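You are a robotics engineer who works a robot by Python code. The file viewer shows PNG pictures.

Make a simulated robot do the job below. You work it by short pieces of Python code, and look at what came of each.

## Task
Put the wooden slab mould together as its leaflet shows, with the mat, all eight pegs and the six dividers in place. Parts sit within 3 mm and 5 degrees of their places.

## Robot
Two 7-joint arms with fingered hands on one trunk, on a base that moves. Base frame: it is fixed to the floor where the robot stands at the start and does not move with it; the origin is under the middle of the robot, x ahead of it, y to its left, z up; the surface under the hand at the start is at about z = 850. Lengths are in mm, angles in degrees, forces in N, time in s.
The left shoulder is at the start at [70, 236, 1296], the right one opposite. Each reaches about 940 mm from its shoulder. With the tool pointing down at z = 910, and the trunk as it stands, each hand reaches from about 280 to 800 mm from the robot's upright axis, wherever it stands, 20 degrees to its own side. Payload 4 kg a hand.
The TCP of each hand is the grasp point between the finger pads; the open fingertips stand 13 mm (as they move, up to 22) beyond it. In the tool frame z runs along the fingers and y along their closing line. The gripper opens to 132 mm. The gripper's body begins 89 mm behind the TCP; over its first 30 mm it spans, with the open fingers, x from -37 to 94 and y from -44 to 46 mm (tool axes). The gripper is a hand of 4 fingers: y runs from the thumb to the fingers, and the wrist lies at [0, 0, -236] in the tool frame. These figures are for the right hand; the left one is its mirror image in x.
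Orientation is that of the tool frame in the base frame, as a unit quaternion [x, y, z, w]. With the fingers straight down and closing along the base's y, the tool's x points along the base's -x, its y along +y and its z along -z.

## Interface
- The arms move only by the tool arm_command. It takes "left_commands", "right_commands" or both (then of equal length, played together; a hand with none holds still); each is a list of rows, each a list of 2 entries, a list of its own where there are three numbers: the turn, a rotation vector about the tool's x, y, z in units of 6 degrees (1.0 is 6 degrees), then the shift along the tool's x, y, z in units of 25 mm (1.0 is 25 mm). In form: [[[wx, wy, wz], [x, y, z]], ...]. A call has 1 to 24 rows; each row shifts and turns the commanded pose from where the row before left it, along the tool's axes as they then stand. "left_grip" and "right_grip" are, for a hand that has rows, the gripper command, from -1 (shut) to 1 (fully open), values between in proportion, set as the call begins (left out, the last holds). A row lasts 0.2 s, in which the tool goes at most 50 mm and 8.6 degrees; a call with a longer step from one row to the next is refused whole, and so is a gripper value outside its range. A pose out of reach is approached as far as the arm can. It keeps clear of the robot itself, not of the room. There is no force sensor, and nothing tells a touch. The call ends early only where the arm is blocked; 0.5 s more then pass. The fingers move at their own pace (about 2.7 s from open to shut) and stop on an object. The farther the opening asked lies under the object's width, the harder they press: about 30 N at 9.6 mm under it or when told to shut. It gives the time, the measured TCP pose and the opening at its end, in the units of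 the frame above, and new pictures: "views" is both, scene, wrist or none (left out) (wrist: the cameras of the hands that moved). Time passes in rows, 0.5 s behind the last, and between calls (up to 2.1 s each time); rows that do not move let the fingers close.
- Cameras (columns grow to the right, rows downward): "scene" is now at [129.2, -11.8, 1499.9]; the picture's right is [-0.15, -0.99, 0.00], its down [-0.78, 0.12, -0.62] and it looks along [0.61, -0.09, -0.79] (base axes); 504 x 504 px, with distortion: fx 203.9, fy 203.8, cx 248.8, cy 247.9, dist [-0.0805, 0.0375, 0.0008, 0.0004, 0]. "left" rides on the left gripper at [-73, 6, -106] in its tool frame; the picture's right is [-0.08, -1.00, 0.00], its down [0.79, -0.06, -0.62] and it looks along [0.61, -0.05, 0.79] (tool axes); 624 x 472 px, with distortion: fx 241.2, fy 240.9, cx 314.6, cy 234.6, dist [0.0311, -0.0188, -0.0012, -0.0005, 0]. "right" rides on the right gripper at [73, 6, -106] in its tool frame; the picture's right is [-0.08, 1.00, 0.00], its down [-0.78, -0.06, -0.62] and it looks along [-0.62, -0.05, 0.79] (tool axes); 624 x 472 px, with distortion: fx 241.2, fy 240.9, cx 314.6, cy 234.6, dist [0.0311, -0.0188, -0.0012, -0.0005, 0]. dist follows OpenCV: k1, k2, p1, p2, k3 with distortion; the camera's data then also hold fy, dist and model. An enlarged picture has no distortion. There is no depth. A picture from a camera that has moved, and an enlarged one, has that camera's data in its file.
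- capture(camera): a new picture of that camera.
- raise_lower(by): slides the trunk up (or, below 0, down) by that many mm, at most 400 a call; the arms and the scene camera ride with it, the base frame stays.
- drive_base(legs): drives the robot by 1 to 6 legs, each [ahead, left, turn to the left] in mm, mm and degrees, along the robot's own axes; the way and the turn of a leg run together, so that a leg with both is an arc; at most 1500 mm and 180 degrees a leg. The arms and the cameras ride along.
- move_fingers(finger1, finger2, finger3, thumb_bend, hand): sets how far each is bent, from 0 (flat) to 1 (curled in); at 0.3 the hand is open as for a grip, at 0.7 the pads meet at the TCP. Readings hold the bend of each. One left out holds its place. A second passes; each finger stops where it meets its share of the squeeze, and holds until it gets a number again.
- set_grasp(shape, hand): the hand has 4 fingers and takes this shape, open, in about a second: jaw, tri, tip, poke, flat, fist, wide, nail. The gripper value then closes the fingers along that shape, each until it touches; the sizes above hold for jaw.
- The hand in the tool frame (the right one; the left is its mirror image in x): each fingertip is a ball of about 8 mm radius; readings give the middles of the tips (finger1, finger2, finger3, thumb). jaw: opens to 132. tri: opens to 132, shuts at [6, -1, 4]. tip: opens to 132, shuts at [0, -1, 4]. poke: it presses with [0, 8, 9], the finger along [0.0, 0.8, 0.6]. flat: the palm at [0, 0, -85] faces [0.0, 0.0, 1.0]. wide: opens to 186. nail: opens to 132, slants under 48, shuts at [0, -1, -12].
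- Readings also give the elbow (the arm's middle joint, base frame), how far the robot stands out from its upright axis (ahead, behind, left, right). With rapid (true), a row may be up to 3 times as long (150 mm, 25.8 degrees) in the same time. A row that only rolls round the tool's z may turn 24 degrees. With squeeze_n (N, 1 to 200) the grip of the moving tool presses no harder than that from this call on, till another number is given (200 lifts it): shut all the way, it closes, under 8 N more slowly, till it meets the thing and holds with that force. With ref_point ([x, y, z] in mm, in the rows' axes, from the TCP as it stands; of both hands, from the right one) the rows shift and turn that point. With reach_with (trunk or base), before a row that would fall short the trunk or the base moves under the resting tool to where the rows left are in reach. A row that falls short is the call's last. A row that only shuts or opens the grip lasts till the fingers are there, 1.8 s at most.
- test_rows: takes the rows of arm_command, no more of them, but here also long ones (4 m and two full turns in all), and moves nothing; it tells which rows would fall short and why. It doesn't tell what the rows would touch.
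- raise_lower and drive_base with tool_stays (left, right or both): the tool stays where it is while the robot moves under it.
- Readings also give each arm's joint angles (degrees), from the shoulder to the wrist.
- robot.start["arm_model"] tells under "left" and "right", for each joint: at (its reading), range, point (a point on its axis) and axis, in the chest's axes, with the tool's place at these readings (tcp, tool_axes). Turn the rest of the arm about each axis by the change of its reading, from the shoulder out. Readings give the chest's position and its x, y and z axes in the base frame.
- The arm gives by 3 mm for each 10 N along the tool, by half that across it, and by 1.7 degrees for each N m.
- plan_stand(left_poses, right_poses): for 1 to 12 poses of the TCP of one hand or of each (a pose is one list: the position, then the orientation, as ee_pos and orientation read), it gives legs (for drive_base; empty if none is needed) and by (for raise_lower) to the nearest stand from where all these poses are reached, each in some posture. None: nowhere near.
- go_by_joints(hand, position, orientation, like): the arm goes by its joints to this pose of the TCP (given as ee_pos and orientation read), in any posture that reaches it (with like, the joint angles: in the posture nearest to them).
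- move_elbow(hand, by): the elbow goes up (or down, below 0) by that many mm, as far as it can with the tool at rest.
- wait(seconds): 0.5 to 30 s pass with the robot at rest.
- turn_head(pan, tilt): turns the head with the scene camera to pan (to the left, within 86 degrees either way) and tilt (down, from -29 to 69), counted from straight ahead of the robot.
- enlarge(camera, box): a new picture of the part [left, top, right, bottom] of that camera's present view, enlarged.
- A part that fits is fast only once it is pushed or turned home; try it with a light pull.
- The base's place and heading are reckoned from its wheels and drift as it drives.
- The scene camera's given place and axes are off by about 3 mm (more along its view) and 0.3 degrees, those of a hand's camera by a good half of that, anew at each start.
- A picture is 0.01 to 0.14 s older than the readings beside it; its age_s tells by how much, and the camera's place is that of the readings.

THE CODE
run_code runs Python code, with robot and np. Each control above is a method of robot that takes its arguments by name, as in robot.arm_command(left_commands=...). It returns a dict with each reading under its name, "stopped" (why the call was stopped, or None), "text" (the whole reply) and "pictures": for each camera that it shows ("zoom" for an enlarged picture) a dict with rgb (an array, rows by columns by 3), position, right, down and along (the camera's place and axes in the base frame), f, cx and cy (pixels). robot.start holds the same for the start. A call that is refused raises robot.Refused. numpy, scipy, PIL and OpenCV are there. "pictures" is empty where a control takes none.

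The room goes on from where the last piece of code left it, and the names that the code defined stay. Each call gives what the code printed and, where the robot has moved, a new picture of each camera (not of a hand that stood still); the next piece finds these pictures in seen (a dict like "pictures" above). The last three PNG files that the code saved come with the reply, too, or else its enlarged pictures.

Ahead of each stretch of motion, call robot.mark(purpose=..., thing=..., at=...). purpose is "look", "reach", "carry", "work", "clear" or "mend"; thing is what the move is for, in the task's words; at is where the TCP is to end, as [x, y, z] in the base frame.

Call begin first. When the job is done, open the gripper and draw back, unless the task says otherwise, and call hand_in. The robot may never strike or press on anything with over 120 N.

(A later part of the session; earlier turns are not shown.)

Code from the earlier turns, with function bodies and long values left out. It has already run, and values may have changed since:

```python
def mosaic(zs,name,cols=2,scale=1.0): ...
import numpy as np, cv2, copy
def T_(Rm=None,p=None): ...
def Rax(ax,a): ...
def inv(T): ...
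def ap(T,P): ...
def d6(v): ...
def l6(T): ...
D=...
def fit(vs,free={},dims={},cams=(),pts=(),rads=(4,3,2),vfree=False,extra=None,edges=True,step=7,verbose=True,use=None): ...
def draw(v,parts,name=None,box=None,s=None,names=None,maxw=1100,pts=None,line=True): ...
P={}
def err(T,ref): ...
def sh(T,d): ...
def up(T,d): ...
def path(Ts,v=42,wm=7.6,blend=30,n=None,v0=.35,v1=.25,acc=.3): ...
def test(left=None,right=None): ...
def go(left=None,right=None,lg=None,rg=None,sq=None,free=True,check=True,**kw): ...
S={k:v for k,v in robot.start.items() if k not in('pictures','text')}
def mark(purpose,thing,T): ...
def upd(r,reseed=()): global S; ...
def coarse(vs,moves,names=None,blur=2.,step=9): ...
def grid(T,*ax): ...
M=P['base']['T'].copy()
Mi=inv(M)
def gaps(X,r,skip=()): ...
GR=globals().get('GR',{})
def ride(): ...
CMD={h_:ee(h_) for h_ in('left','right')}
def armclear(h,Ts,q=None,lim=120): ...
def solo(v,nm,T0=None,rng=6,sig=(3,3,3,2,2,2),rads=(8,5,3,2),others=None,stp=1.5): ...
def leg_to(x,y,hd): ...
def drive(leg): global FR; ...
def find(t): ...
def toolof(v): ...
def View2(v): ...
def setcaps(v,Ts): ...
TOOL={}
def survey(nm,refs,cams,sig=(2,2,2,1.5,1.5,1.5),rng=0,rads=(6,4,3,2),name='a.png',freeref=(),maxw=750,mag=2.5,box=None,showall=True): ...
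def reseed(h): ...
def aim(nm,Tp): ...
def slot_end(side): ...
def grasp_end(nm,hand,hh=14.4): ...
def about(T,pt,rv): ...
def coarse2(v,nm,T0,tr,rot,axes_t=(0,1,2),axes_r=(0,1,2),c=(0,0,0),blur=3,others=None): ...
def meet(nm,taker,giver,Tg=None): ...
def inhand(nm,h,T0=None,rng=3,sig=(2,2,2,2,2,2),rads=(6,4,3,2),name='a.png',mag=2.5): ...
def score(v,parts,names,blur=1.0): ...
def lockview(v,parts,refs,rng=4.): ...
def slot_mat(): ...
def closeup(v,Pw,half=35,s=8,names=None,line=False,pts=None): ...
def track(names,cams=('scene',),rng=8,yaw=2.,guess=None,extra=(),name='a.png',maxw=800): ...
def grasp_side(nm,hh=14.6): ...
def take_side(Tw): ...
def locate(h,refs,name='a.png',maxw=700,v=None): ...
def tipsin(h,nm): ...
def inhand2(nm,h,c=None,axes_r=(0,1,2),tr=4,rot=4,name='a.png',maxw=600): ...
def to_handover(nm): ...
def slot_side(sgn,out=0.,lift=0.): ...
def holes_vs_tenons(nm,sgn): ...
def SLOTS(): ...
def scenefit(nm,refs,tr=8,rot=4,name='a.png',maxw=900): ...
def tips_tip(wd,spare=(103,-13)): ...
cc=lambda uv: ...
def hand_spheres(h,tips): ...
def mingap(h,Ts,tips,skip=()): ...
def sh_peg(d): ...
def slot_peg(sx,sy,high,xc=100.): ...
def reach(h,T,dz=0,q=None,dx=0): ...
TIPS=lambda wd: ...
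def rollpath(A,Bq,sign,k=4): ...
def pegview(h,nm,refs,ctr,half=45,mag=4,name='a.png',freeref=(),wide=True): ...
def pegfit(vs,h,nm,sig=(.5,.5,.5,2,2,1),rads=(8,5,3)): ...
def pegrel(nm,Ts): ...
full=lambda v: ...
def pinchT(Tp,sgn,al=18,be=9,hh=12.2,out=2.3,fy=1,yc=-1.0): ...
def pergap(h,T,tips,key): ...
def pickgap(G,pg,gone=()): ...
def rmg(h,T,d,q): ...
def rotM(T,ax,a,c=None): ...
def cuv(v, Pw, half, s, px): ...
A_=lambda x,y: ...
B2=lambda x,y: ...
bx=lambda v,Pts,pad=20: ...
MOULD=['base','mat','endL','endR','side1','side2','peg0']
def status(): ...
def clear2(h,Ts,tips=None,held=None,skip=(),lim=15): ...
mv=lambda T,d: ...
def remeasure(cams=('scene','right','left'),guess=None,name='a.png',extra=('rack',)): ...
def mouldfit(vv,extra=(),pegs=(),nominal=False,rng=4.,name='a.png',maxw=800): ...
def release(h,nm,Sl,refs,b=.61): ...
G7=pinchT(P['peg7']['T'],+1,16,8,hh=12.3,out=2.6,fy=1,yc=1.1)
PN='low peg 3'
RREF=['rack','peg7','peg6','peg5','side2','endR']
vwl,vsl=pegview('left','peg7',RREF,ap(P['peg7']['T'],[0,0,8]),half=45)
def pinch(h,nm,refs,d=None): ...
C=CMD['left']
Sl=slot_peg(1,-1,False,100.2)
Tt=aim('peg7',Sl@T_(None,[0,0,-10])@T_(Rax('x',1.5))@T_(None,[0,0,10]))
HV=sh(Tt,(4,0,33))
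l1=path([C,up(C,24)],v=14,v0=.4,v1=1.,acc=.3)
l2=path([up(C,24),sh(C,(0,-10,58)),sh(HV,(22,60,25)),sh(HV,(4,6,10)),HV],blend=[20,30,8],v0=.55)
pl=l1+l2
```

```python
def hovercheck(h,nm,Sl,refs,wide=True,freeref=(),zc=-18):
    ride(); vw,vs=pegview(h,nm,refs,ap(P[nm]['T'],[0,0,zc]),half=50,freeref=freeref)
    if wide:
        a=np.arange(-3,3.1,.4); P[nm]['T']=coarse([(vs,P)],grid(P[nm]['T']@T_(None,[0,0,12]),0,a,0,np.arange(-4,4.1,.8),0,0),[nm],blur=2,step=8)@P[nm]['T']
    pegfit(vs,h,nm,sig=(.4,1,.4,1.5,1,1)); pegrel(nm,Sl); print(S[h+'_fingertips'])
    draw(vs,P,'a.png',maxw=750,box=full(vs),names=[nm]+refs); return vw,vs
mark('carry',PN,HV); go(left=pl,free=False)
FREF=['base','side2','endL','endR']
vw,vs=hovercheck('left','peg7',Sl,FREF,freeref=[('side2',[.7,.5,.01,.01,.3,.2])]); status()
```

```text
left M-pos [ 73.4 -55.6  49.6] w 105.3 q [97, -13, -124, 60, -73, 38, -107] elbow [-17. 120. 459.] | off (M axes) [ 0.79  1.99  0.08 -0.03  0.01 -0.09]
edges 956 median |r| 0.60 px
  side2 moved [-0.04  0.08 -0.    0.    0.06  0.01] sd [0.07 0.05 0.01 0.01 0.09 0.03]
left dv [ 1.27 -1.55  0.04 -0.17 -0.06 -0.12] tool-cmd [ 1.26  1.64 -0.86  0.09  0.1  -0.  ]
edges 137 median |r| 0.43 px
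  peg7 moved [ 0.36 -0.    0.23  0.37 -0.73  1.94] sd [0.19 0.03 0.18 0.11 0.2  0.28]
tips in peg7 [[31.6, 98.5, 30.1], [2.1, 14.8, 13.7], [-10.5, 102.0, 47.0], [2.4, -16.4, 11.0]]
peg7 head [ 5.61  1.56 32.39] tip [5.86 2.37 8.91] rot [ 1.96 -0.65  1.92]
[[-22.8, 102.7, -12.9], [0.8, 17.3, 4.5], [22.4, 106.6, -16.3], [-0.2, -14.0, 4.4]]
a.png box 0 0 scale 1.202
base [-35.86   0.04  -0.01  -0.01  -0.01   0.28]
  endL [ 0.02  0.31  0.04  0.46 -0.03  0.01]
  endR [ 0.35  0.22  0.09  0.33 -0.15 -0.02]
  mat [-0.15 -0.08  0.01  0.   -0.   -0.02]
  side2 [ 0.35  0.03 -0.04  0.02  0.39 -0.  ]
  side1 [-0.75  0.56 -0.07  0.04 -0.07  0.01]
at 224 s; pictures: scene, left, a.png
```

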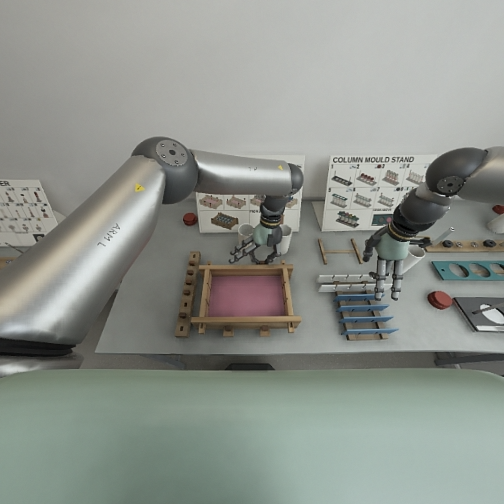

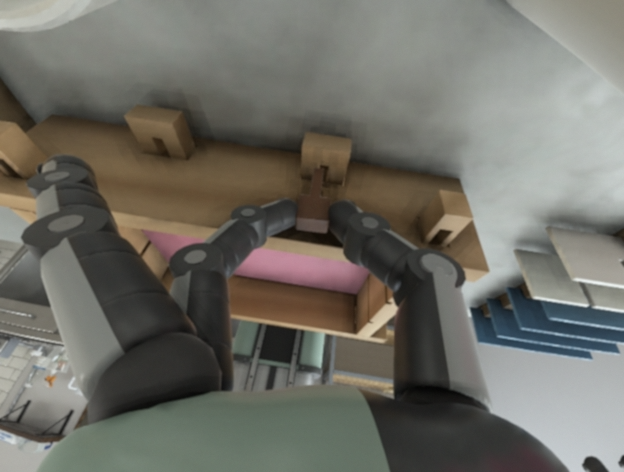

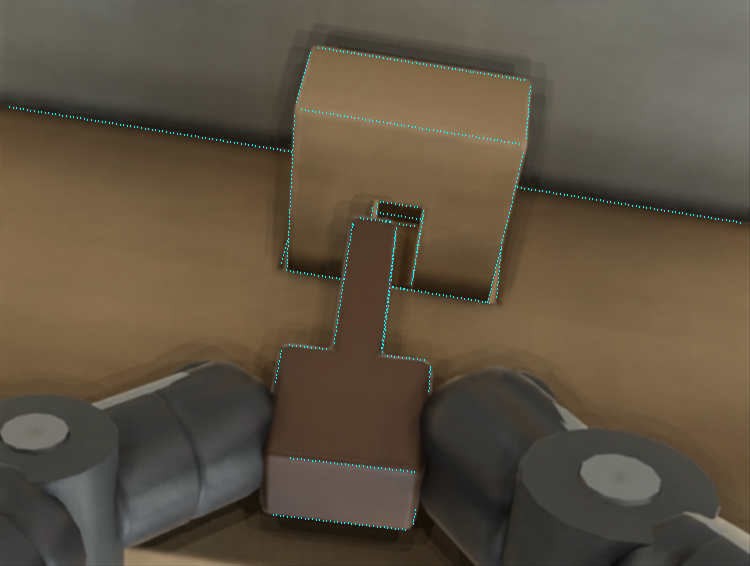

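```python
def tipto(h,nm,Sl,z,tilt=None,yawk=.6,dx=0.):
    """tool pose that puts the peg's tip over the slot's middle at height z"""
    d=l6(inv(Sl)@P[nm]['T']); rx=np.clip(d[3],-1.5,1.5) if tilt is None else tilt
    Tp=Sl@T_(None,[dx,0,z])@d6(np.array([0,0,0,rx,d[4]*.4,d[5]*(1-yawk)]))@T_(None,[0,0,D['psl']]); return aim(nm,Tp)
reseed('left'); T1=tipto('left','peg7',Sl,2.5,dx=.2); pl=path([CMD['left'],T1],v=6,n=4); clear2('left',pl,held='peg7')
go(left=pl,free=False); vw,vs=hovercheck('left','peg7',Sl,FREF,wide=False)
```

```text
left 4 rows: side2 4.3 | side2 2.7 | side2 1.1 | side2 0.4
left M-pos [ 68.5 -55.8  45.3] w 104.9 q [97, -13, -124, 62, -72, 36, -106] elbow [-19. 122. 456.] | off (M axes) [ 0.03  2.28  3.04 -0.05 -0.36  0.09]
edges 956 median |r| 0.62 px
left dv [ 0.19 -0.67 -0.1  -0.09  0.03 -0.05] tool-cmd [ 0.1   0.38  0.94  0.07 -0.32  0.22]
edges 138 median |r| 0.36 px
  peg7 moved [ 0.62  0.01  0.44 -0.21 -0.27 -0.53] sd [0.19 0.02 0.18 0.09 0.19 0.24]
tips in peg7 [[30.2, 98.7, 29.9], [1.4, 14.8, 13.3], [-11.8, 101.7, 47.0], [2.0, -16.4, 10.4]]
peg7 head [ 0.89 -0.22 27.36] tip [1.24 0.34 3.87] rot [ 1.36 -0.85  0.46]
[[-22.8, 102.7, -12.9], [0.8, 17.3, 4.5], [22.4, 106.6, -16.3], [-0.2, -14.0, 4.4]]
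a.png box 0 0 scale 1.202
at 226 s; pictures: scene, left, a.png
```

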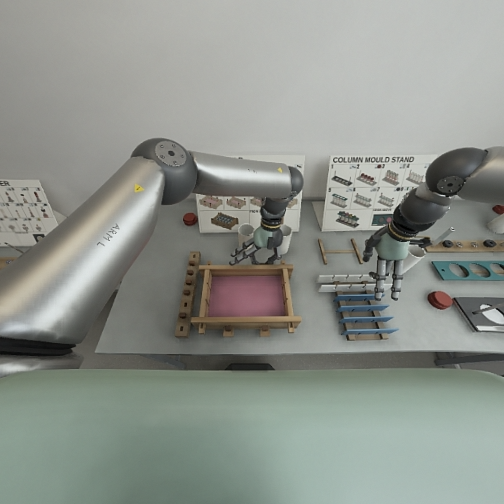

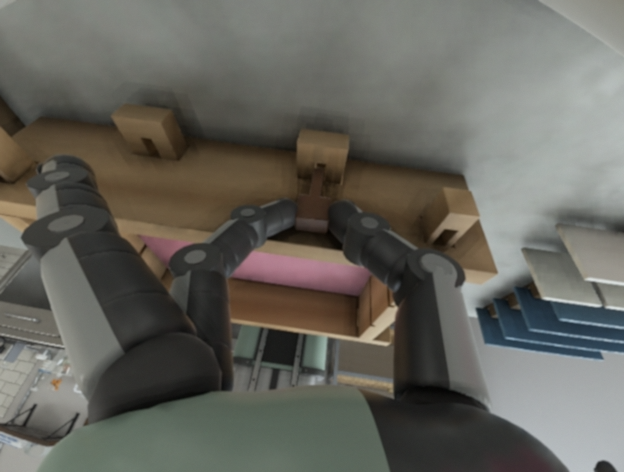

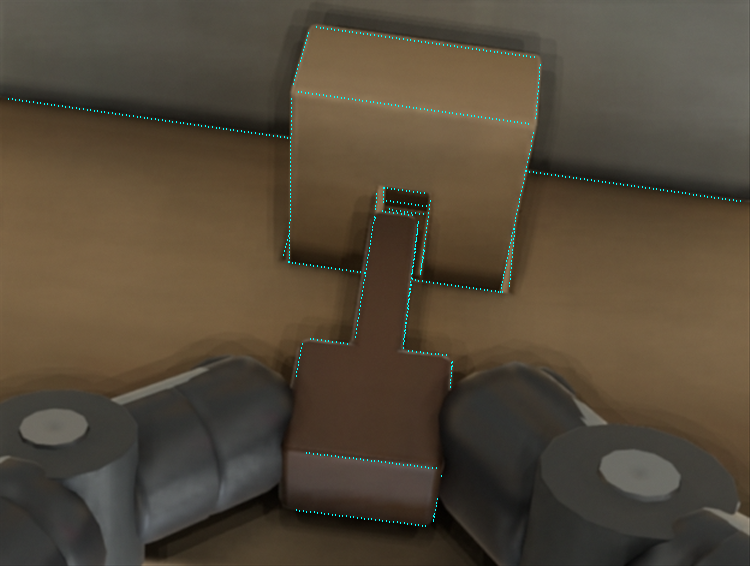

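```python
def insert(h,nm,Sl,zend,dx=0.,kx=1.):
    d=inv(Sl)@P[nm]['T']; tip=ap(d,[0,0,-D['psl']]); C=CMD[h]; Rb=Sl[:3,:3]; ax,ay=(dx-tip[0])*kx,-tip[1]; drop=d[2,3]-zend; t0=tip[2]
    sl=(d[1,3]-tip[1])/D['psl']
    zs=[0.,max(t0-1.,.5),t0+1.5]; 
    while zs[-1]<drop-5.5: zs.append(zs[-1]+4.5)
    zs+= [drop-1.2,drop] if drop-zs[-1]>2.4 else [drop]
    return [mv(C,Rb@np.array([ax,ay-.5*sl*max(z-t0,0),-z])) for z in zs]
pl=insert('left','peg7',Sl,13.,dx=.5); print(len(pl)); go(left=pl,free=False); vw,vs=hovercheck('left','peg7',Sl,FREF,wide=False,zc=-8)
```

```text
6
left M-pos [ 67.1 -57.1  29.7] w 104.7 q [95, -14, -125, 60, -72, 36, -107] elbow [-16. 117. 443.] | off (M axes) [-0.63  1.24  1.8  -0.    0.01 -0.14]
edges 887 median |r| 0.81 px
left dv [-0.25 -2.24 -0.16 -0.1   0.27 -0.3 ] tool-cmd [ 0.92 -0.25  1.3   0.17 -0.11  0.31]
edges 91 median |r| 0.44 px
  peg7 moved [ 0.1   0.36  0.13  0.04 -0.01  0.45] sd [0.23 0.03 0.23 0.2  0.36 0.4 ]
tips in peg7 [[30.9, 98.1, 29.7], [2.7, 14.6, 12.1], [-11.1, 101.5, 46.8], [2.3, -15.7, 10.7]]
peg7 head [ 1.02 -0.69 13.52] tip [ 1.28 -0.07 -9.97] rot [ 1.5  -0.65  0.99]
[[-22.8, 102.7, -12.9], [-0.8, 17.4, 5.1], [22.4, 106.6, -16.3], [-0.6, -12.9, 4.0]]
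a.png box 0 0 scale 1.202
at 227 s; pictures: scene, left, a.png
```

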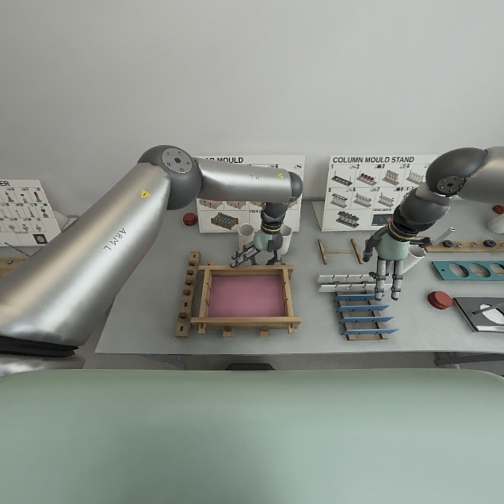

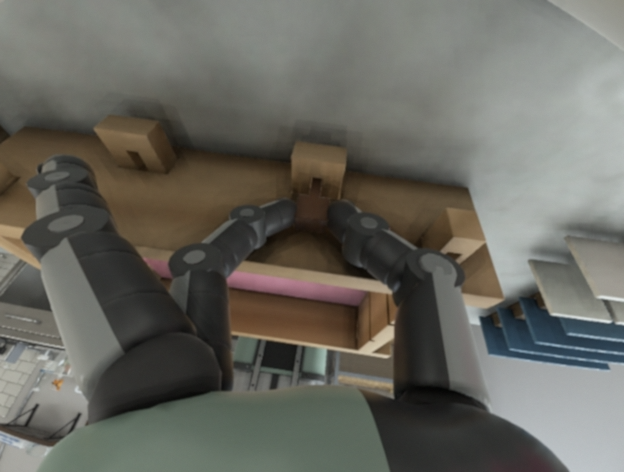

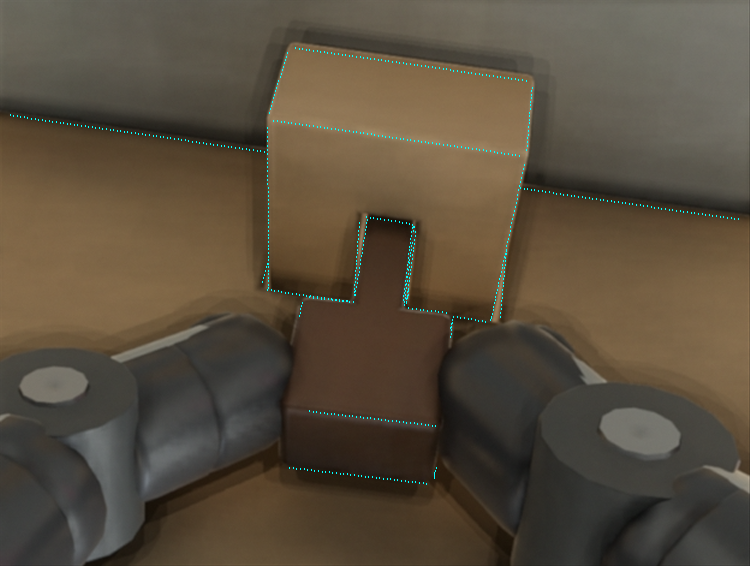

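```python
vw,vs=release('left','peg7',slot_peg(1,-1,False,100.),FREF)
```

```text
[[-22.8, 102.7, -12.9], [-0.1, 23.0, 4.9], [22.4, 106.6, -16.3], [-0.3, -31.6, 4.9]]
edges 852 median |r| 0.89 px
left dv [-0.07 -2.48 -0.02 -0.17  0.21 -0.33] tool-cmd [ 1.07 -0.09  0.96  0.24 -0.08  0.32]
edges 94 median |r| 0.42 px
  peg7 moved [ 1.86 -0.34  1.25  0.32 -1.31  0.84] sd [0.25 0.06 0.27 0.24 0.39 0.36]
peg7 head [ 1.86 -0.34  1.25] tip [  2.39  -0.2  -22.24] rot [ 0.32 -1.31  0.84]
a.png box 0 0 scale 1.122
at 228 s; pictures: scene, left, a.png
```

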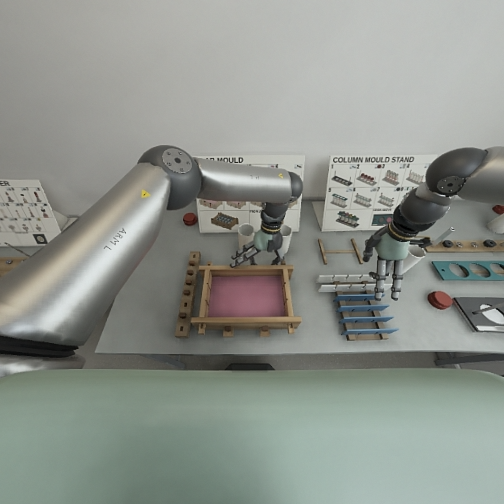

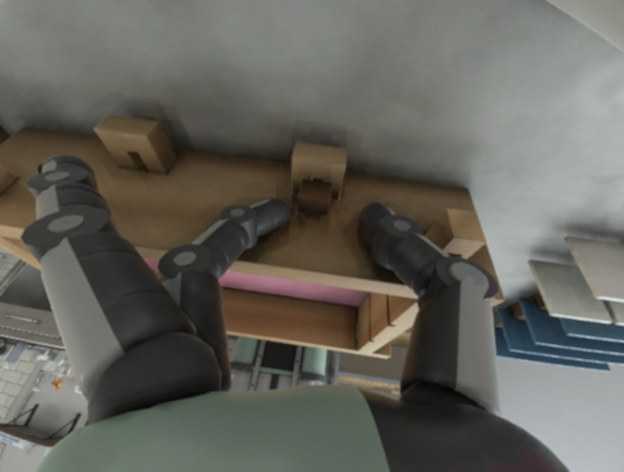

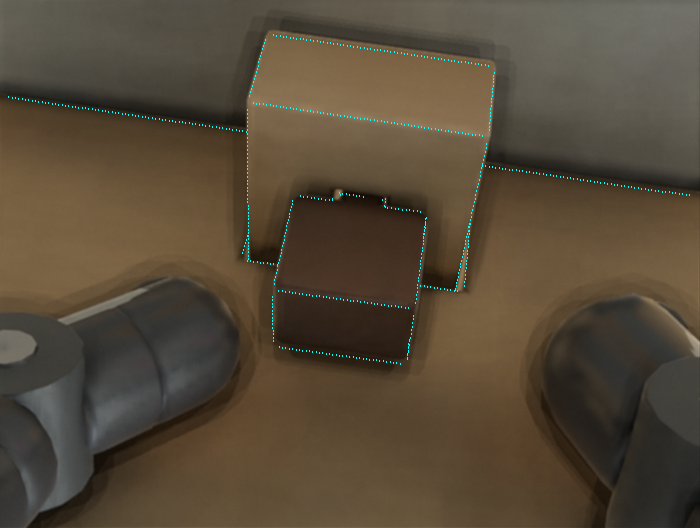

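```python
P['peg7']['T']=slot_peg(1,-1,False,100.9); MOULD.append('peg7')
reseed('left'); C=CMD['left']; tl=S['left_fingertips']
for al,be in ((16,8),(18,8),(20,8),(16,6)):
    G=pinchT(P['peg6']['T'],+1,al,be,hh=11.8,out=3.,fy=1,yc=1.1); s=hand_spheres('left',tl); g=gaps(ap(G,s[:,:3]),s[:,3]); print(al,be,[(k,round(float(v),1)) for k,v in sorted(g.items(),key=lambda kv:kv[1])[:5]])
G6=pinchT(P['peg6']['T'],+1,18,8,hh=11.8,out=3.,fy=1,yc=1.1); H6=up(G6,22)
pl=path([C,sh(C,(6,0,20)),sh(C,(22,35,52)),sh(H6,(6,-25,50)),up(H6,22),H6],blend=[8,22,22,10],v0=.3); clear2('left',pl,lim=25); print(test(left=pl))
```

```text
16 8 [('peg6', 4.9), ('rack', 6.8), ('endR', 13.0), ('table', 26.6), ('peg5', 29.9)]
18 8 [('peg6', 4.9), ('rack', 6.8), ('endR', 14.0), ('table', 26.6), ('peg5', 29.9)]
20 8 [('peg6', 4.9), ('rack', 6.8), ('endR', 15.0), ('table', 26.6), ('peg5', 29.8)]
16 6 [('peg6', 5.0), ('rack', 6.1), ('endR', 13.3), ('table', 27.7), ('peg5', 29.9)]
left 11 rows: side2 2.3 | side2 6.5 | side2 14.4 | - | - | - | - | - | endR 21.7 | endR 20.4 | peg6 15.5
True
at 228 s; pictures: scene
```

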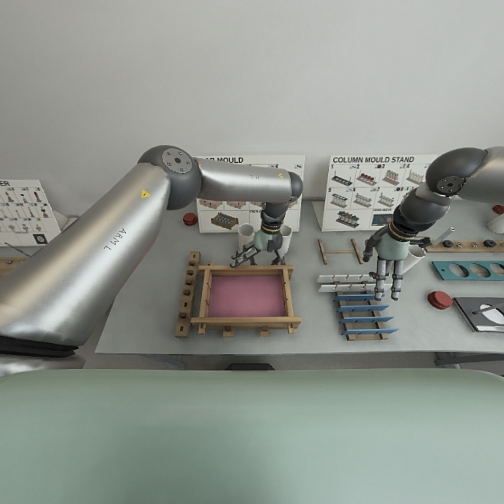

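```python
H6=up(G6,7); pl=path([C,sh(C,(6,0,20)),sh(C,(22,35,52)),sh(H6,(6,-25,62)),up(H6,28),H6],blend=[8,22,22,10],v0=.3,v1=.15,acc=.27); clear2('left',pl,lim=20)
PN='low peg 4'; mark('reach',PN,G6); go(left=pl,free=False)
RREF=['rack','peg6','peg5','peg4','side2','endR']
def pickcheck(h,nm,refs):
    vw,vs=pegview(h,nm,refs,ap(P[nm]['T'],[0,0,8]),half=45,freeref=[(nm,[.7,.5,.05,.2,.2,1])]); tipsin(h,nm); print(l6(Mi@P[nm]['T']).round(2))
    draw(vs,P,'a.png',maxw=600,box=full(vs),names=refs)
pickcheck('left','peg6',RREF)
```

```text
left 11 rows: side2 2.4 | side2 6.9 | side2 15.2 | - | - | - | - | endR 18.6 | endR 18.1 | peg6 8.9 | peg6 5.8
left M-pos [ 96.1 196.6  23.1] w 114.9 q [100, 16, -133, 78, -69, 29, -122] elbow [ -6. 297. 472.] | off (M axes) [-1.09  1.56 -1.13 -0.01 -0.09 -0.36]
edges 838 median |r| 0.58 px
  peg6 moved [ 0.03 -0.06  0.02 -0.15 -0.03  0.43] sd [0.12 0.05 0.05 0.16 0.19 0.29]
left dv [ 1.22 -0.46 -0.15  0.13  0.11  0.09] tool-cmd [ 0.14 -0.26 -1.44 -0.1  -0.22 -0.34]
tips in peg6 [[33.3, 98.2, 40.9], [4.1, 21.5, 19.9], [-8.6, 100.8, 58.4], [3.7, -25.9, 15.2]]
[ 92.48 196.56   1.45  -0.18  -0.08   1.29]
a.png box 0 0 scale 0.962
at 231 s; pictures: scene, left, a.png
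```

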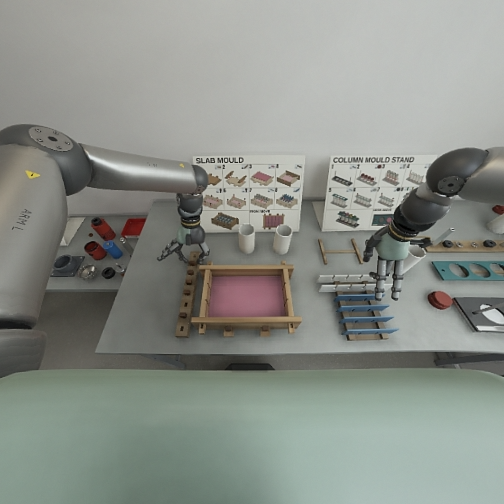

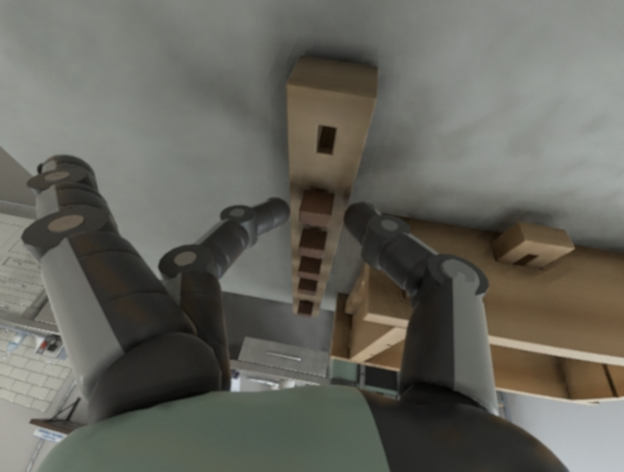

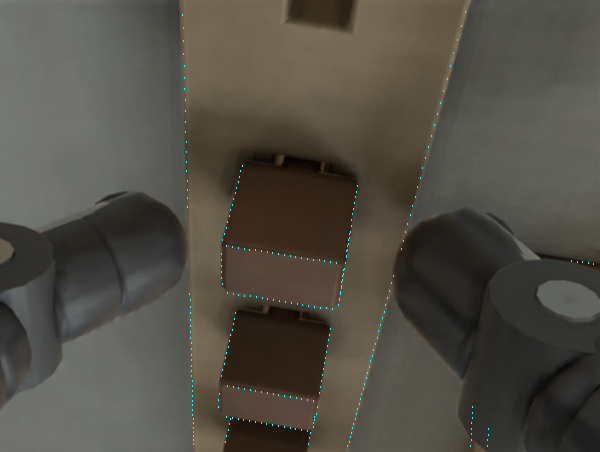

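```python
P['peg6']['T']=M@T_(None,[92.6,196.6,1.4])
go(left=[sh(CMD['left'],(-.5,.3,-3.5)),sh(CMD['left'],(-.6,.3,-5.8))],free=False); pinch('left','peg6',RREF)
```

```text
left M-pos [ 94.9 196.2  17.9] w 114.9 q [100, 16, -133, 77, -69, 29, -122] elbow [ -6. 295. 467.] | off (M axes) [-1.63  0.85 -0.53 -0.01 -0.09 -0.36]
[[-22.8, 102.7, -12.9], [0.2, 16.9, 4.8], [22.4, 106.6, -16.3], [0.0, -14.9, 4.2]]
edges 698 median |r| 0.54 px
left dv [ 0.78 -1.54 -0.14  0.15  0.08  0.09] tool-cmd [ 0.53 -2.34 -0.61 -0.23 -0.3  -0.39]
edges 65 median |r| 0.77 px
  peg6 moved [-0.28 -0.12  0.24  2.12 -0.86 -0.14] sd [0.22 0.12 0.17 0.46 0.37 0.77]
tips in peg6 [[31.3, 98.7, 31.2], [3.4, 14.4, 13.4], [-10.5, 101.1, 49.1], [3.6, -17.3, 10.8]]
[ 92.32 196.48   1.64   2.12  -0.86  -0.14]
a.png box 0 0 scale 0.962
at 233 s; pictures: scene, left, a.png
```

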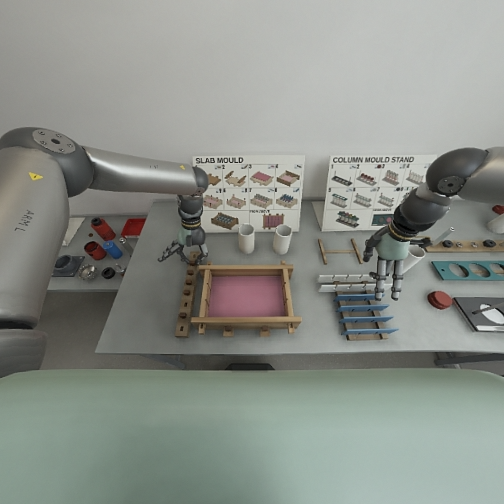

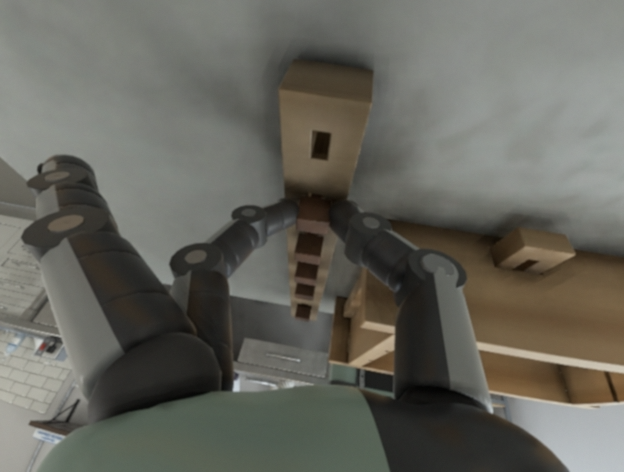

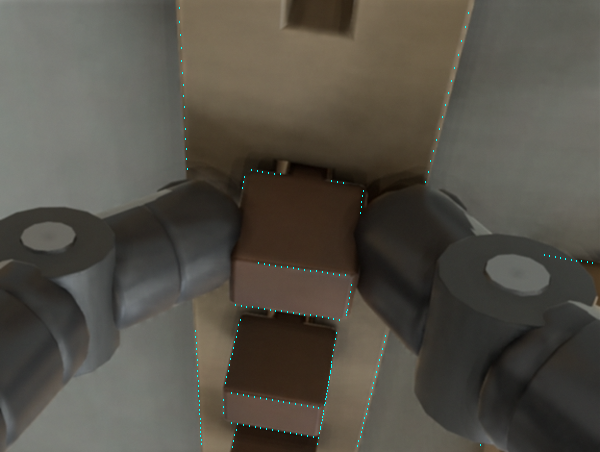

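```python
reseed('left'); C=CMD['left']
Sl=slot_peg(1,1,False,99.8); Tt=aim('peg6',Sl@T_(None,[0,0,-10])@T_(Rax('x',1.5))@T_(None,[0,0,10])); HV=sh(Tt,(3,0,30))
l1=path([C,up(C,24)],v=14,v0=.4,v1=1.,acc=.3)
l2=path([up(C,24),sh(C,(4,-4,70)),sh(HV,(30,40,38)),sh(HV,(5,4,12)),HV],blend=[20,25,8],v0=.55)
pl=l1+l2; clear2('left',pl,held='peg6',lim=25)
mark('carry',PN,HV); go(left=pl,free=False)
vw,vs=hovercheck('left','peg6',Sl,FREF+['peg7'],freeref=[('side2',[.7,.5,.01,.01,.3,.2]),('peg7',[1,.5,.5,1,1,2])]); status(); pegrel('peg7',slot_peg(1,-1,False,100.))
```

```text
left 10 rows: p-rack -14.0 | p-rack -13.5 | p-rack -8.0 | p-rack 5.9 | - | p-endR 9.2 | p-endR 8.2 | p-side2 17.7 | p-side2 7.4 | p-side2 3.8
left M-pos [69.9 55.7 46.8] w 104.8 q [99, 2, -124, 75, -73, 33, -110] elbow [ -4. 216. 474.] | off (M axes) [-1.76  3.84  0.72  0.01  0.3   0.02]
edges 1112 median |r| 0.73 px
  side2 moved [ 0.31 -0.08 -0.   -0.   -0.2  -0.06] sd [0.08 0.05 0.01 0.01 0.08 0.03]
  peg7 moved [-0.04 -0.13 -0.21  0.59 -0.42 -0.15] sd [0.33 0.34 0.3  0.51 0.61 0.72]
left dv [-0.58 -0.97 -0.83 -0.05  0.14 -0.01] tool-cmd [ 0.25  2.45 -0.87  0.12  0.26  0.02]
edges 138 median |r| 0.44 px
  peg6 moved [ 0.36 -0.27  0.32 -0.73 -0.12  0.99] sd [0.2  0.03 0.18 0.11 0.19 0.29]
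tips in peg6 [[32.7, 97.9, 29.4], [3.4, 15.2, 12.3], [-9.0, 101.3, 47.3], [3.6, -16.4, 10.7]]
peg6 head [ 3.56  2.85 29.48] tip [3.51 3.87 6.01] rot [2.49 0.11 1.  ]
[[-22.8, 102.7, -12.9], [-0.1, 18.2, 5.4], [22.4, 106.6, -16.3], [-0.6, -13.4, 4.1]]
a.png box 0 0 scale 1.202
base [-35.86   0.04  -0.01  -0.01  -0.01   0.28]
  endL [ 0.02  0.31  0.04  0.46 -0.03  0.01]
  endR [ 0.35  0.22  0.09  0.33 -0.15 -0.02]
  mat [-0.15 -0.08  0.01  0.   -0.   -0.02]
  side2 [ 0.69 -0.23 -0.05  0.01  0.35 -0.07]
  side1 [-0.75  0.56 -0.07  0.04 -0.07  0.01]
peg7 head [ 0.39 -0.46 -0.34] tip [  0.85   0.43 -23.81] rot [ 2.2  -1.07 -2.19]
at 235 s; pictures: scene, left, a.png
```

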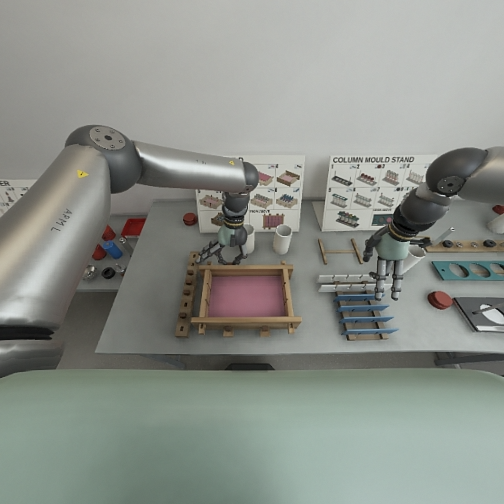

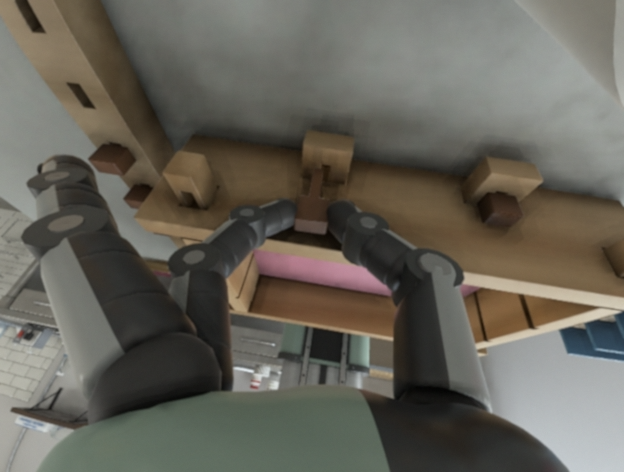

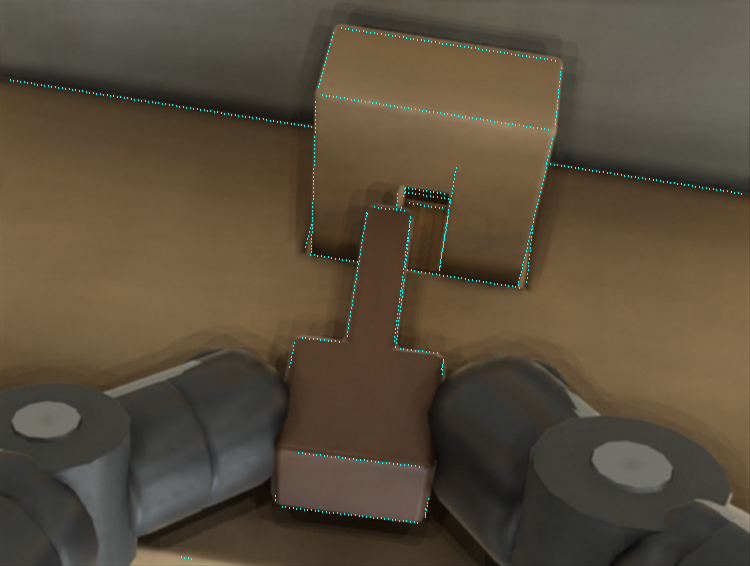

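```python
P['peg7']['T']=slot_peg(1,-1,False,100.5)
reseed('left'); T1=tipto('left','peg6',Sl,2.5,dx=.3); pl=path([CMD['left'],T1],v=6,n=3); clear2('left',pl,held='peg6')
go(left=pl,free=False); vw,vs=hovercheck('left','peg6',Sl,FREF,wide=False)
```

```text
left 3 rows: p-side2 2.7 | p-side2 1.4 | p-side2 0.7
left M-pos [67.  52.8 42.6] w 104.5 q [99, 3, -124, 76, -72, 32, -110] elbow [ -1. 214. 470.] | off (M axes) [-1.64  1.76  0.81  0.18  0.2  -0.09]
edges 1054 median |r| 0.95 px
left dv [ 1.   -0.94 -1.85 -0.07  0.14 -0.03] tool-cmd [ 0.3   0.38 -0.12  0.22  0.21  0.11]
edges 142 median |r| 0.31 px
  peg6 moved [ 0.59 -0.06  0.31 -0.56 -0.51 -0.84] sd [0.2  0.02 0.18 0.09 0.21 0.25]
tips in peg6 [[30.9, 98.2, 29.7], [2.7, 15.2, 12.1], [-10.6, 100.7, 48.1], [3.3, -16.4, 10.2]]
peg6 head [ 1.15 -0.24 26.21] tip [1.25 0.23 2.71] rot [ 1.16 -0.25 -0.33]
[[-22.8, 102.7, -12.9], [-0.1, 18.2, 5.4], [22.4, 106.6, -16.3], [-0.6, -13.4, 4.1]]
a.png box 0 0 scale 1.202
at 236 s; pictures: scene, left, a.png
```

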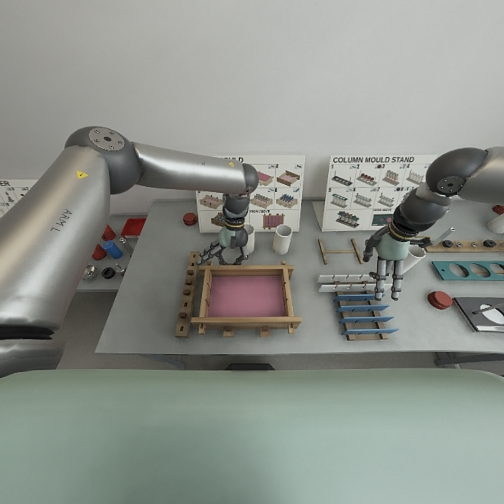

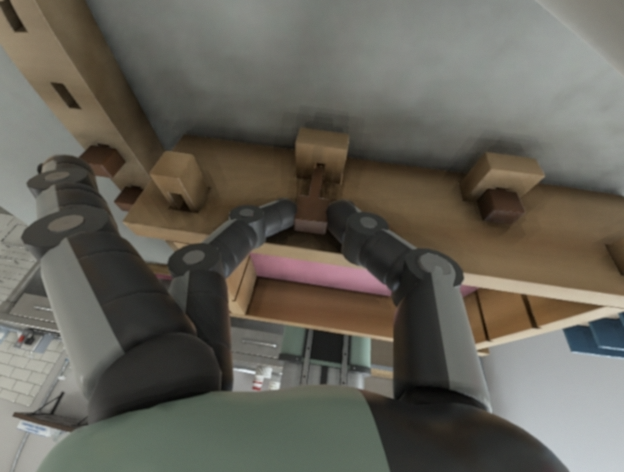

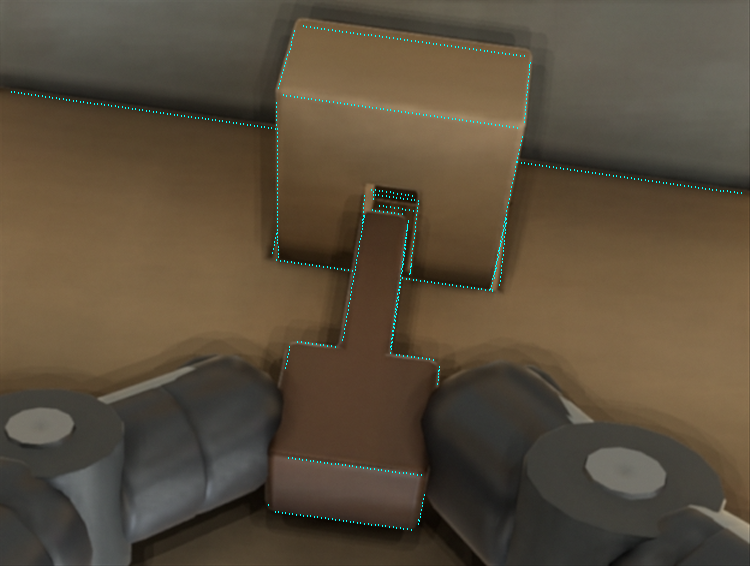

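```python
pl=insert('left','peg6',Sl,13.,dx=1.); go(left=pl,free=False); vw,vs=hovercheck('left','peg6',Sl,FREF,wide=False,zc=-8,freeref=[('side2',[1,.5,.01,.01,.3,.2])])
```

```text
left M-pos [67.9 51.3 30.5] w 104.5 q [97, 2, -124, 75, -72, 32, -110] elbow [  2. 213. 459.] | off (M axes) [-0.51  0.44  1.92  0.18  0.2  -0.09]
edges 1018 median |r| 0.86 px
  side2 moved [-0.01 -0.   -0.    0.    0.03  0.01] sd [0.1  0.05 0.01 0.01 0.1  0.03]
left dv [-0.15 -0.97 -0.92 -0.05  0.17 -0.15] tool-cmd [ 0.68 -0.31  1.08  0.21  0.2   0.24]
edges 111 median |r| 0.41 px
  peg6 moved [0.2  0.19 0.2  0.35 0.1  0.7 ] sd [0.23 0.03 0.21 0.16 0.34 0.32]
tips in peg6 [[31.9, 97.8, 29.0], [2.7, 15.1, 11.8], [-9.7, 101.0, 47.3], [2.9, -16.5, 10.1]]
peg6 head [ 1.47 -0.9  14.39] tip [ 1.54 -0.29 -9.1 ] rot [ 1.49 -0.17  0.5 ]
[[-22.8, 102.7, -12.9], [-0.1, 18.2, 5.4], [22.4, 106.6, -16.3], [-0.6, -13.4, 4.1]]
a.png box 0 0 scale 1.202
at 238 s; pictures: scene, left, a.png
```

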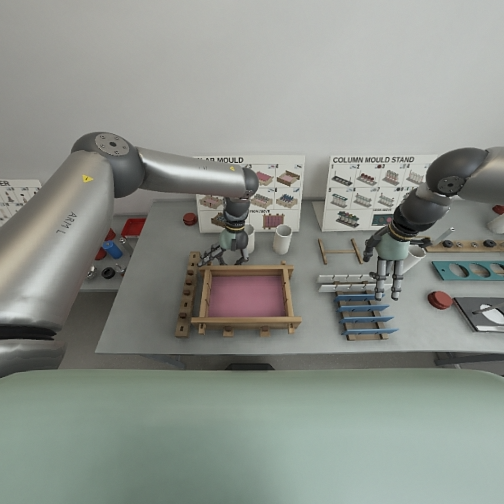

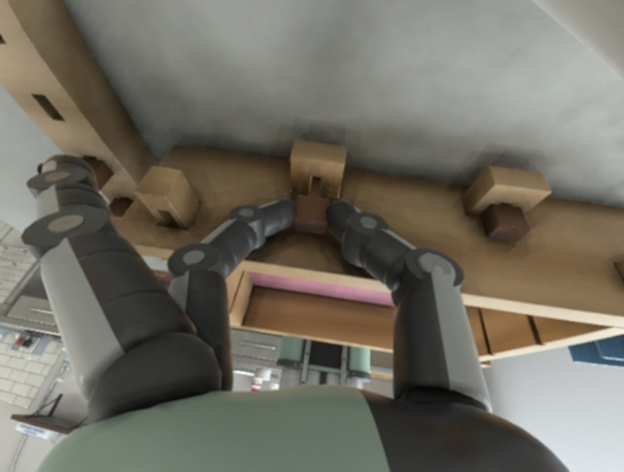

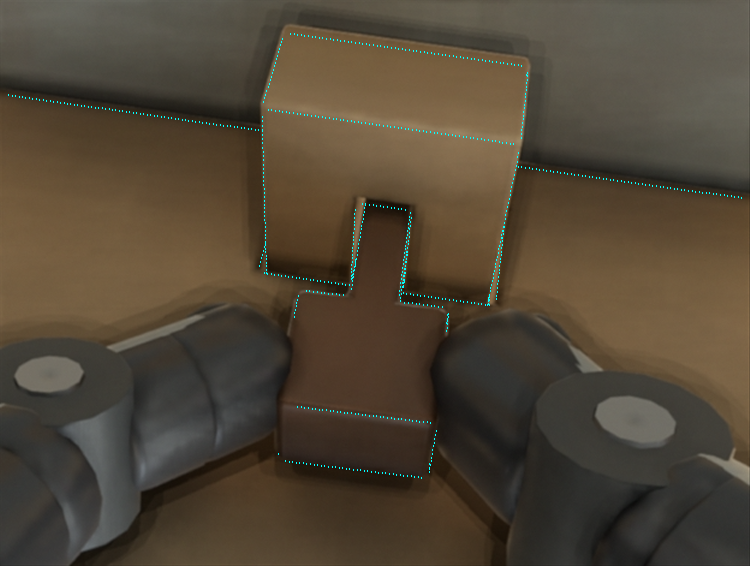

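```python
P['side2']['T']=slot_side(1,0.)
vw,vs=release('left','peg6',slot_peg(1,1,False,100.),FREF+['peg7'])
fit([(vw,P),(vs,P)],[(P['side2'],[1,.5,.01,.01,.4,.3]),(P['endR'],[1,.5,.05,.2,.2,.3]),(P['peg6'],[1,.5,.5,1,1,2])],rads=(8,5,3),vfree=True,use=FREF+['peg6']); status(); pegrel('peg6',slot_peg(1,1,False,100.)); TOOL['left']=toolof(vw)
mosaic([draw(vs,P,maxw=700,box=full(vs),names=FREF+['peg6']),draw(vw,P,maxw=1000,names=FREF+['peg6','peg7'])],'a.png')
```

```text
[[-22.8, 102.7, -12.9], [-1.1, 23.2, 4.4], [22.4, 106.6, -16.3], [0.0, -31.9, 4.6]]
edges 1026 median |r| 0.98 px
left dv [-0.15 -0.46 -0.04 -0.03  0.11 -0.08] tool-cmd [-0.13  0.1   0.72  0.23  0.14  0.19]
edges 120 median |r| 0.37 px
  peg6 moved [ 0.94  0.01  0.64 -0.57 -0.19  0.33] sd [0.26 0.03 0.26 0.16 0.45 0.28]
peg6 head [0.94 0.01 0.64] tip [  1.02  -0.22 -22.85] rot [-0.57 -0.19  0.33]
a.png box 0 0 scale 1.122
edges 1137 median |r| 0.75 px
  side2 moved [ 0.43 -0.24 -0.    0.   -0.3   0.22] sd [0.09 0.05 0.01 0.01 0.11 0.04]
  endR moved [ 1.56  0.47 -0.01  0.12  0.01  0.3 ] sd [0.27 0.17 0.05 0.16 0.09 0.08]
  peg6 moved [ 0.4  -0.23  0.62 -0.47 -1.89  1.24] sd [0.24 0.05 0.24 0.22 0.37 0.35]
base [-35.86   0.04  -0.01  -0.01  -0.01   0.28]
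  endL [ 0.02  0.31  0.04  0.46 -0.03  0.01]
  endR [-1.2  -0.25  0.07  0.21 -0.15  0.27]
  mat [-0.15 -0.08  0.01  0.   -0.   -0.02]
  side2 [ 0.43 -0.24 -0.    0.   -0.3   0.22]
  side1 [-0.75  0.56 -0.07  0.04 -0.07  0.01]
peg6 head [ 1.35 -0.21  1.27] tip [  2.21  -0.62 -22.21] rot [-1.03 -2.08  1.58]
at 239 s; pictures: scene, left, a.png
```

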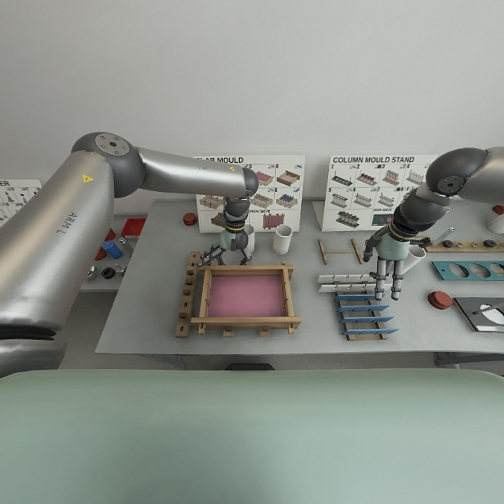

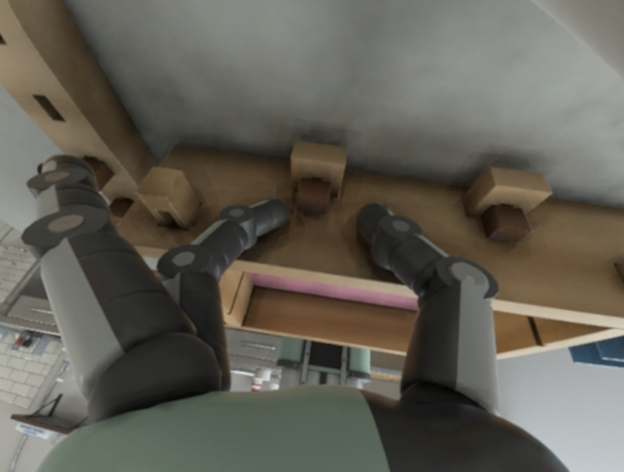

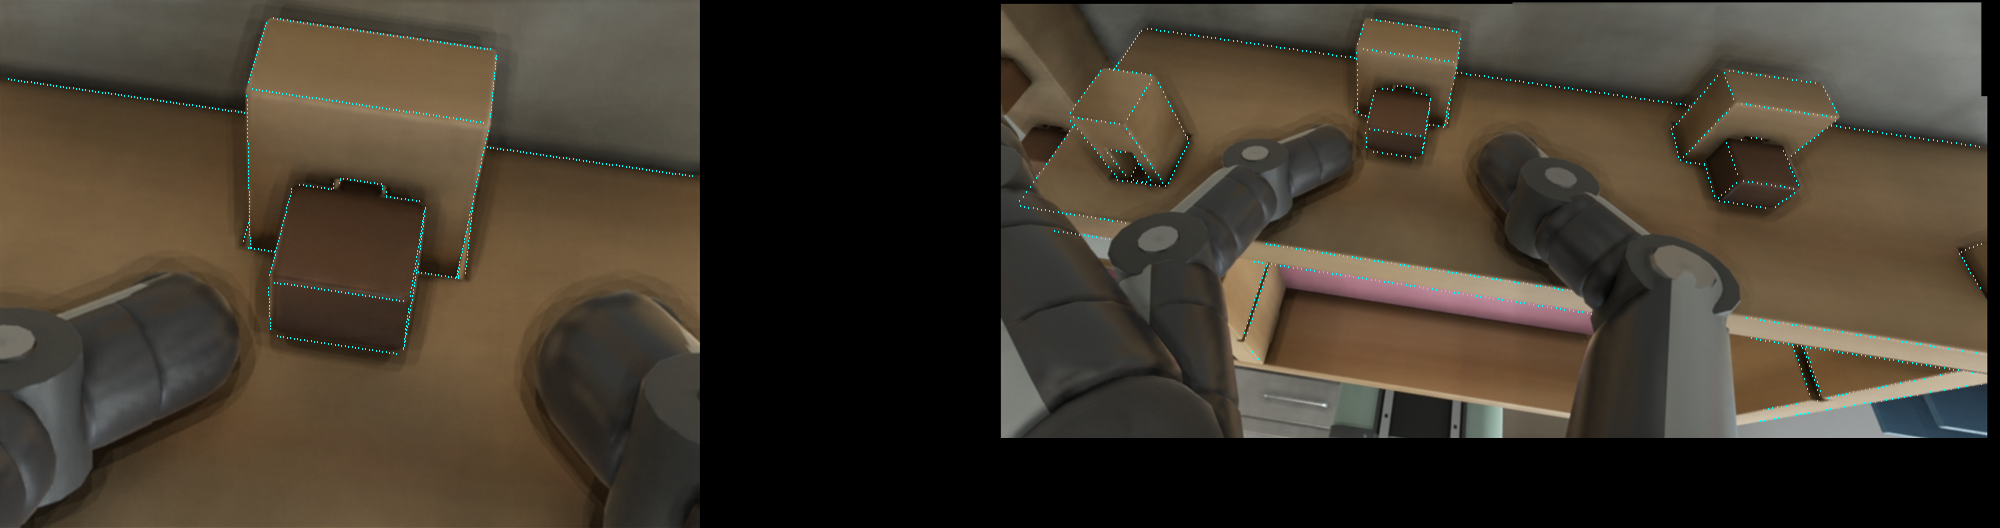

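```python
P['peg6']['T']=slot_peg(1,1,False,100.3); MOULD.append('peg6')
vv=remeasure(); mouldfit(vv,pegs=['peg0','peg2'],rng=2,nominal=True,maxw=900)
```

```text
right [ 0.83 -0.6  -0.53 -0.06 -0.01 -0.02]
left [ 1.42  0.26  0.74  0.03 -0.2   0.06]
base [-36.73  -0.18  -0.01  -0.01  -0.01   0.01]
  endL [-0.2   0.18  0.06  0.37 -0.01  0.06]
  endR [-0.62  0.    0.04  0.15 -0.14  0.1 ]
  mat [-0.05  0.07  0.    0.    0.    0.  ]
  side2 [ 0.95  0.24 -0.05  0.02 -0.62  0.27]
  side1 [-1.17  0.05 -0.03  0.01 -0.01  0.03]
  peg0 [-101.42  -55.58    0.74    0.9     0.56    0.08]
  peg2 [-101.24   54.53   -0.36   -0.45    2.18    0.58]
at 239 s; pictures: a.png
```

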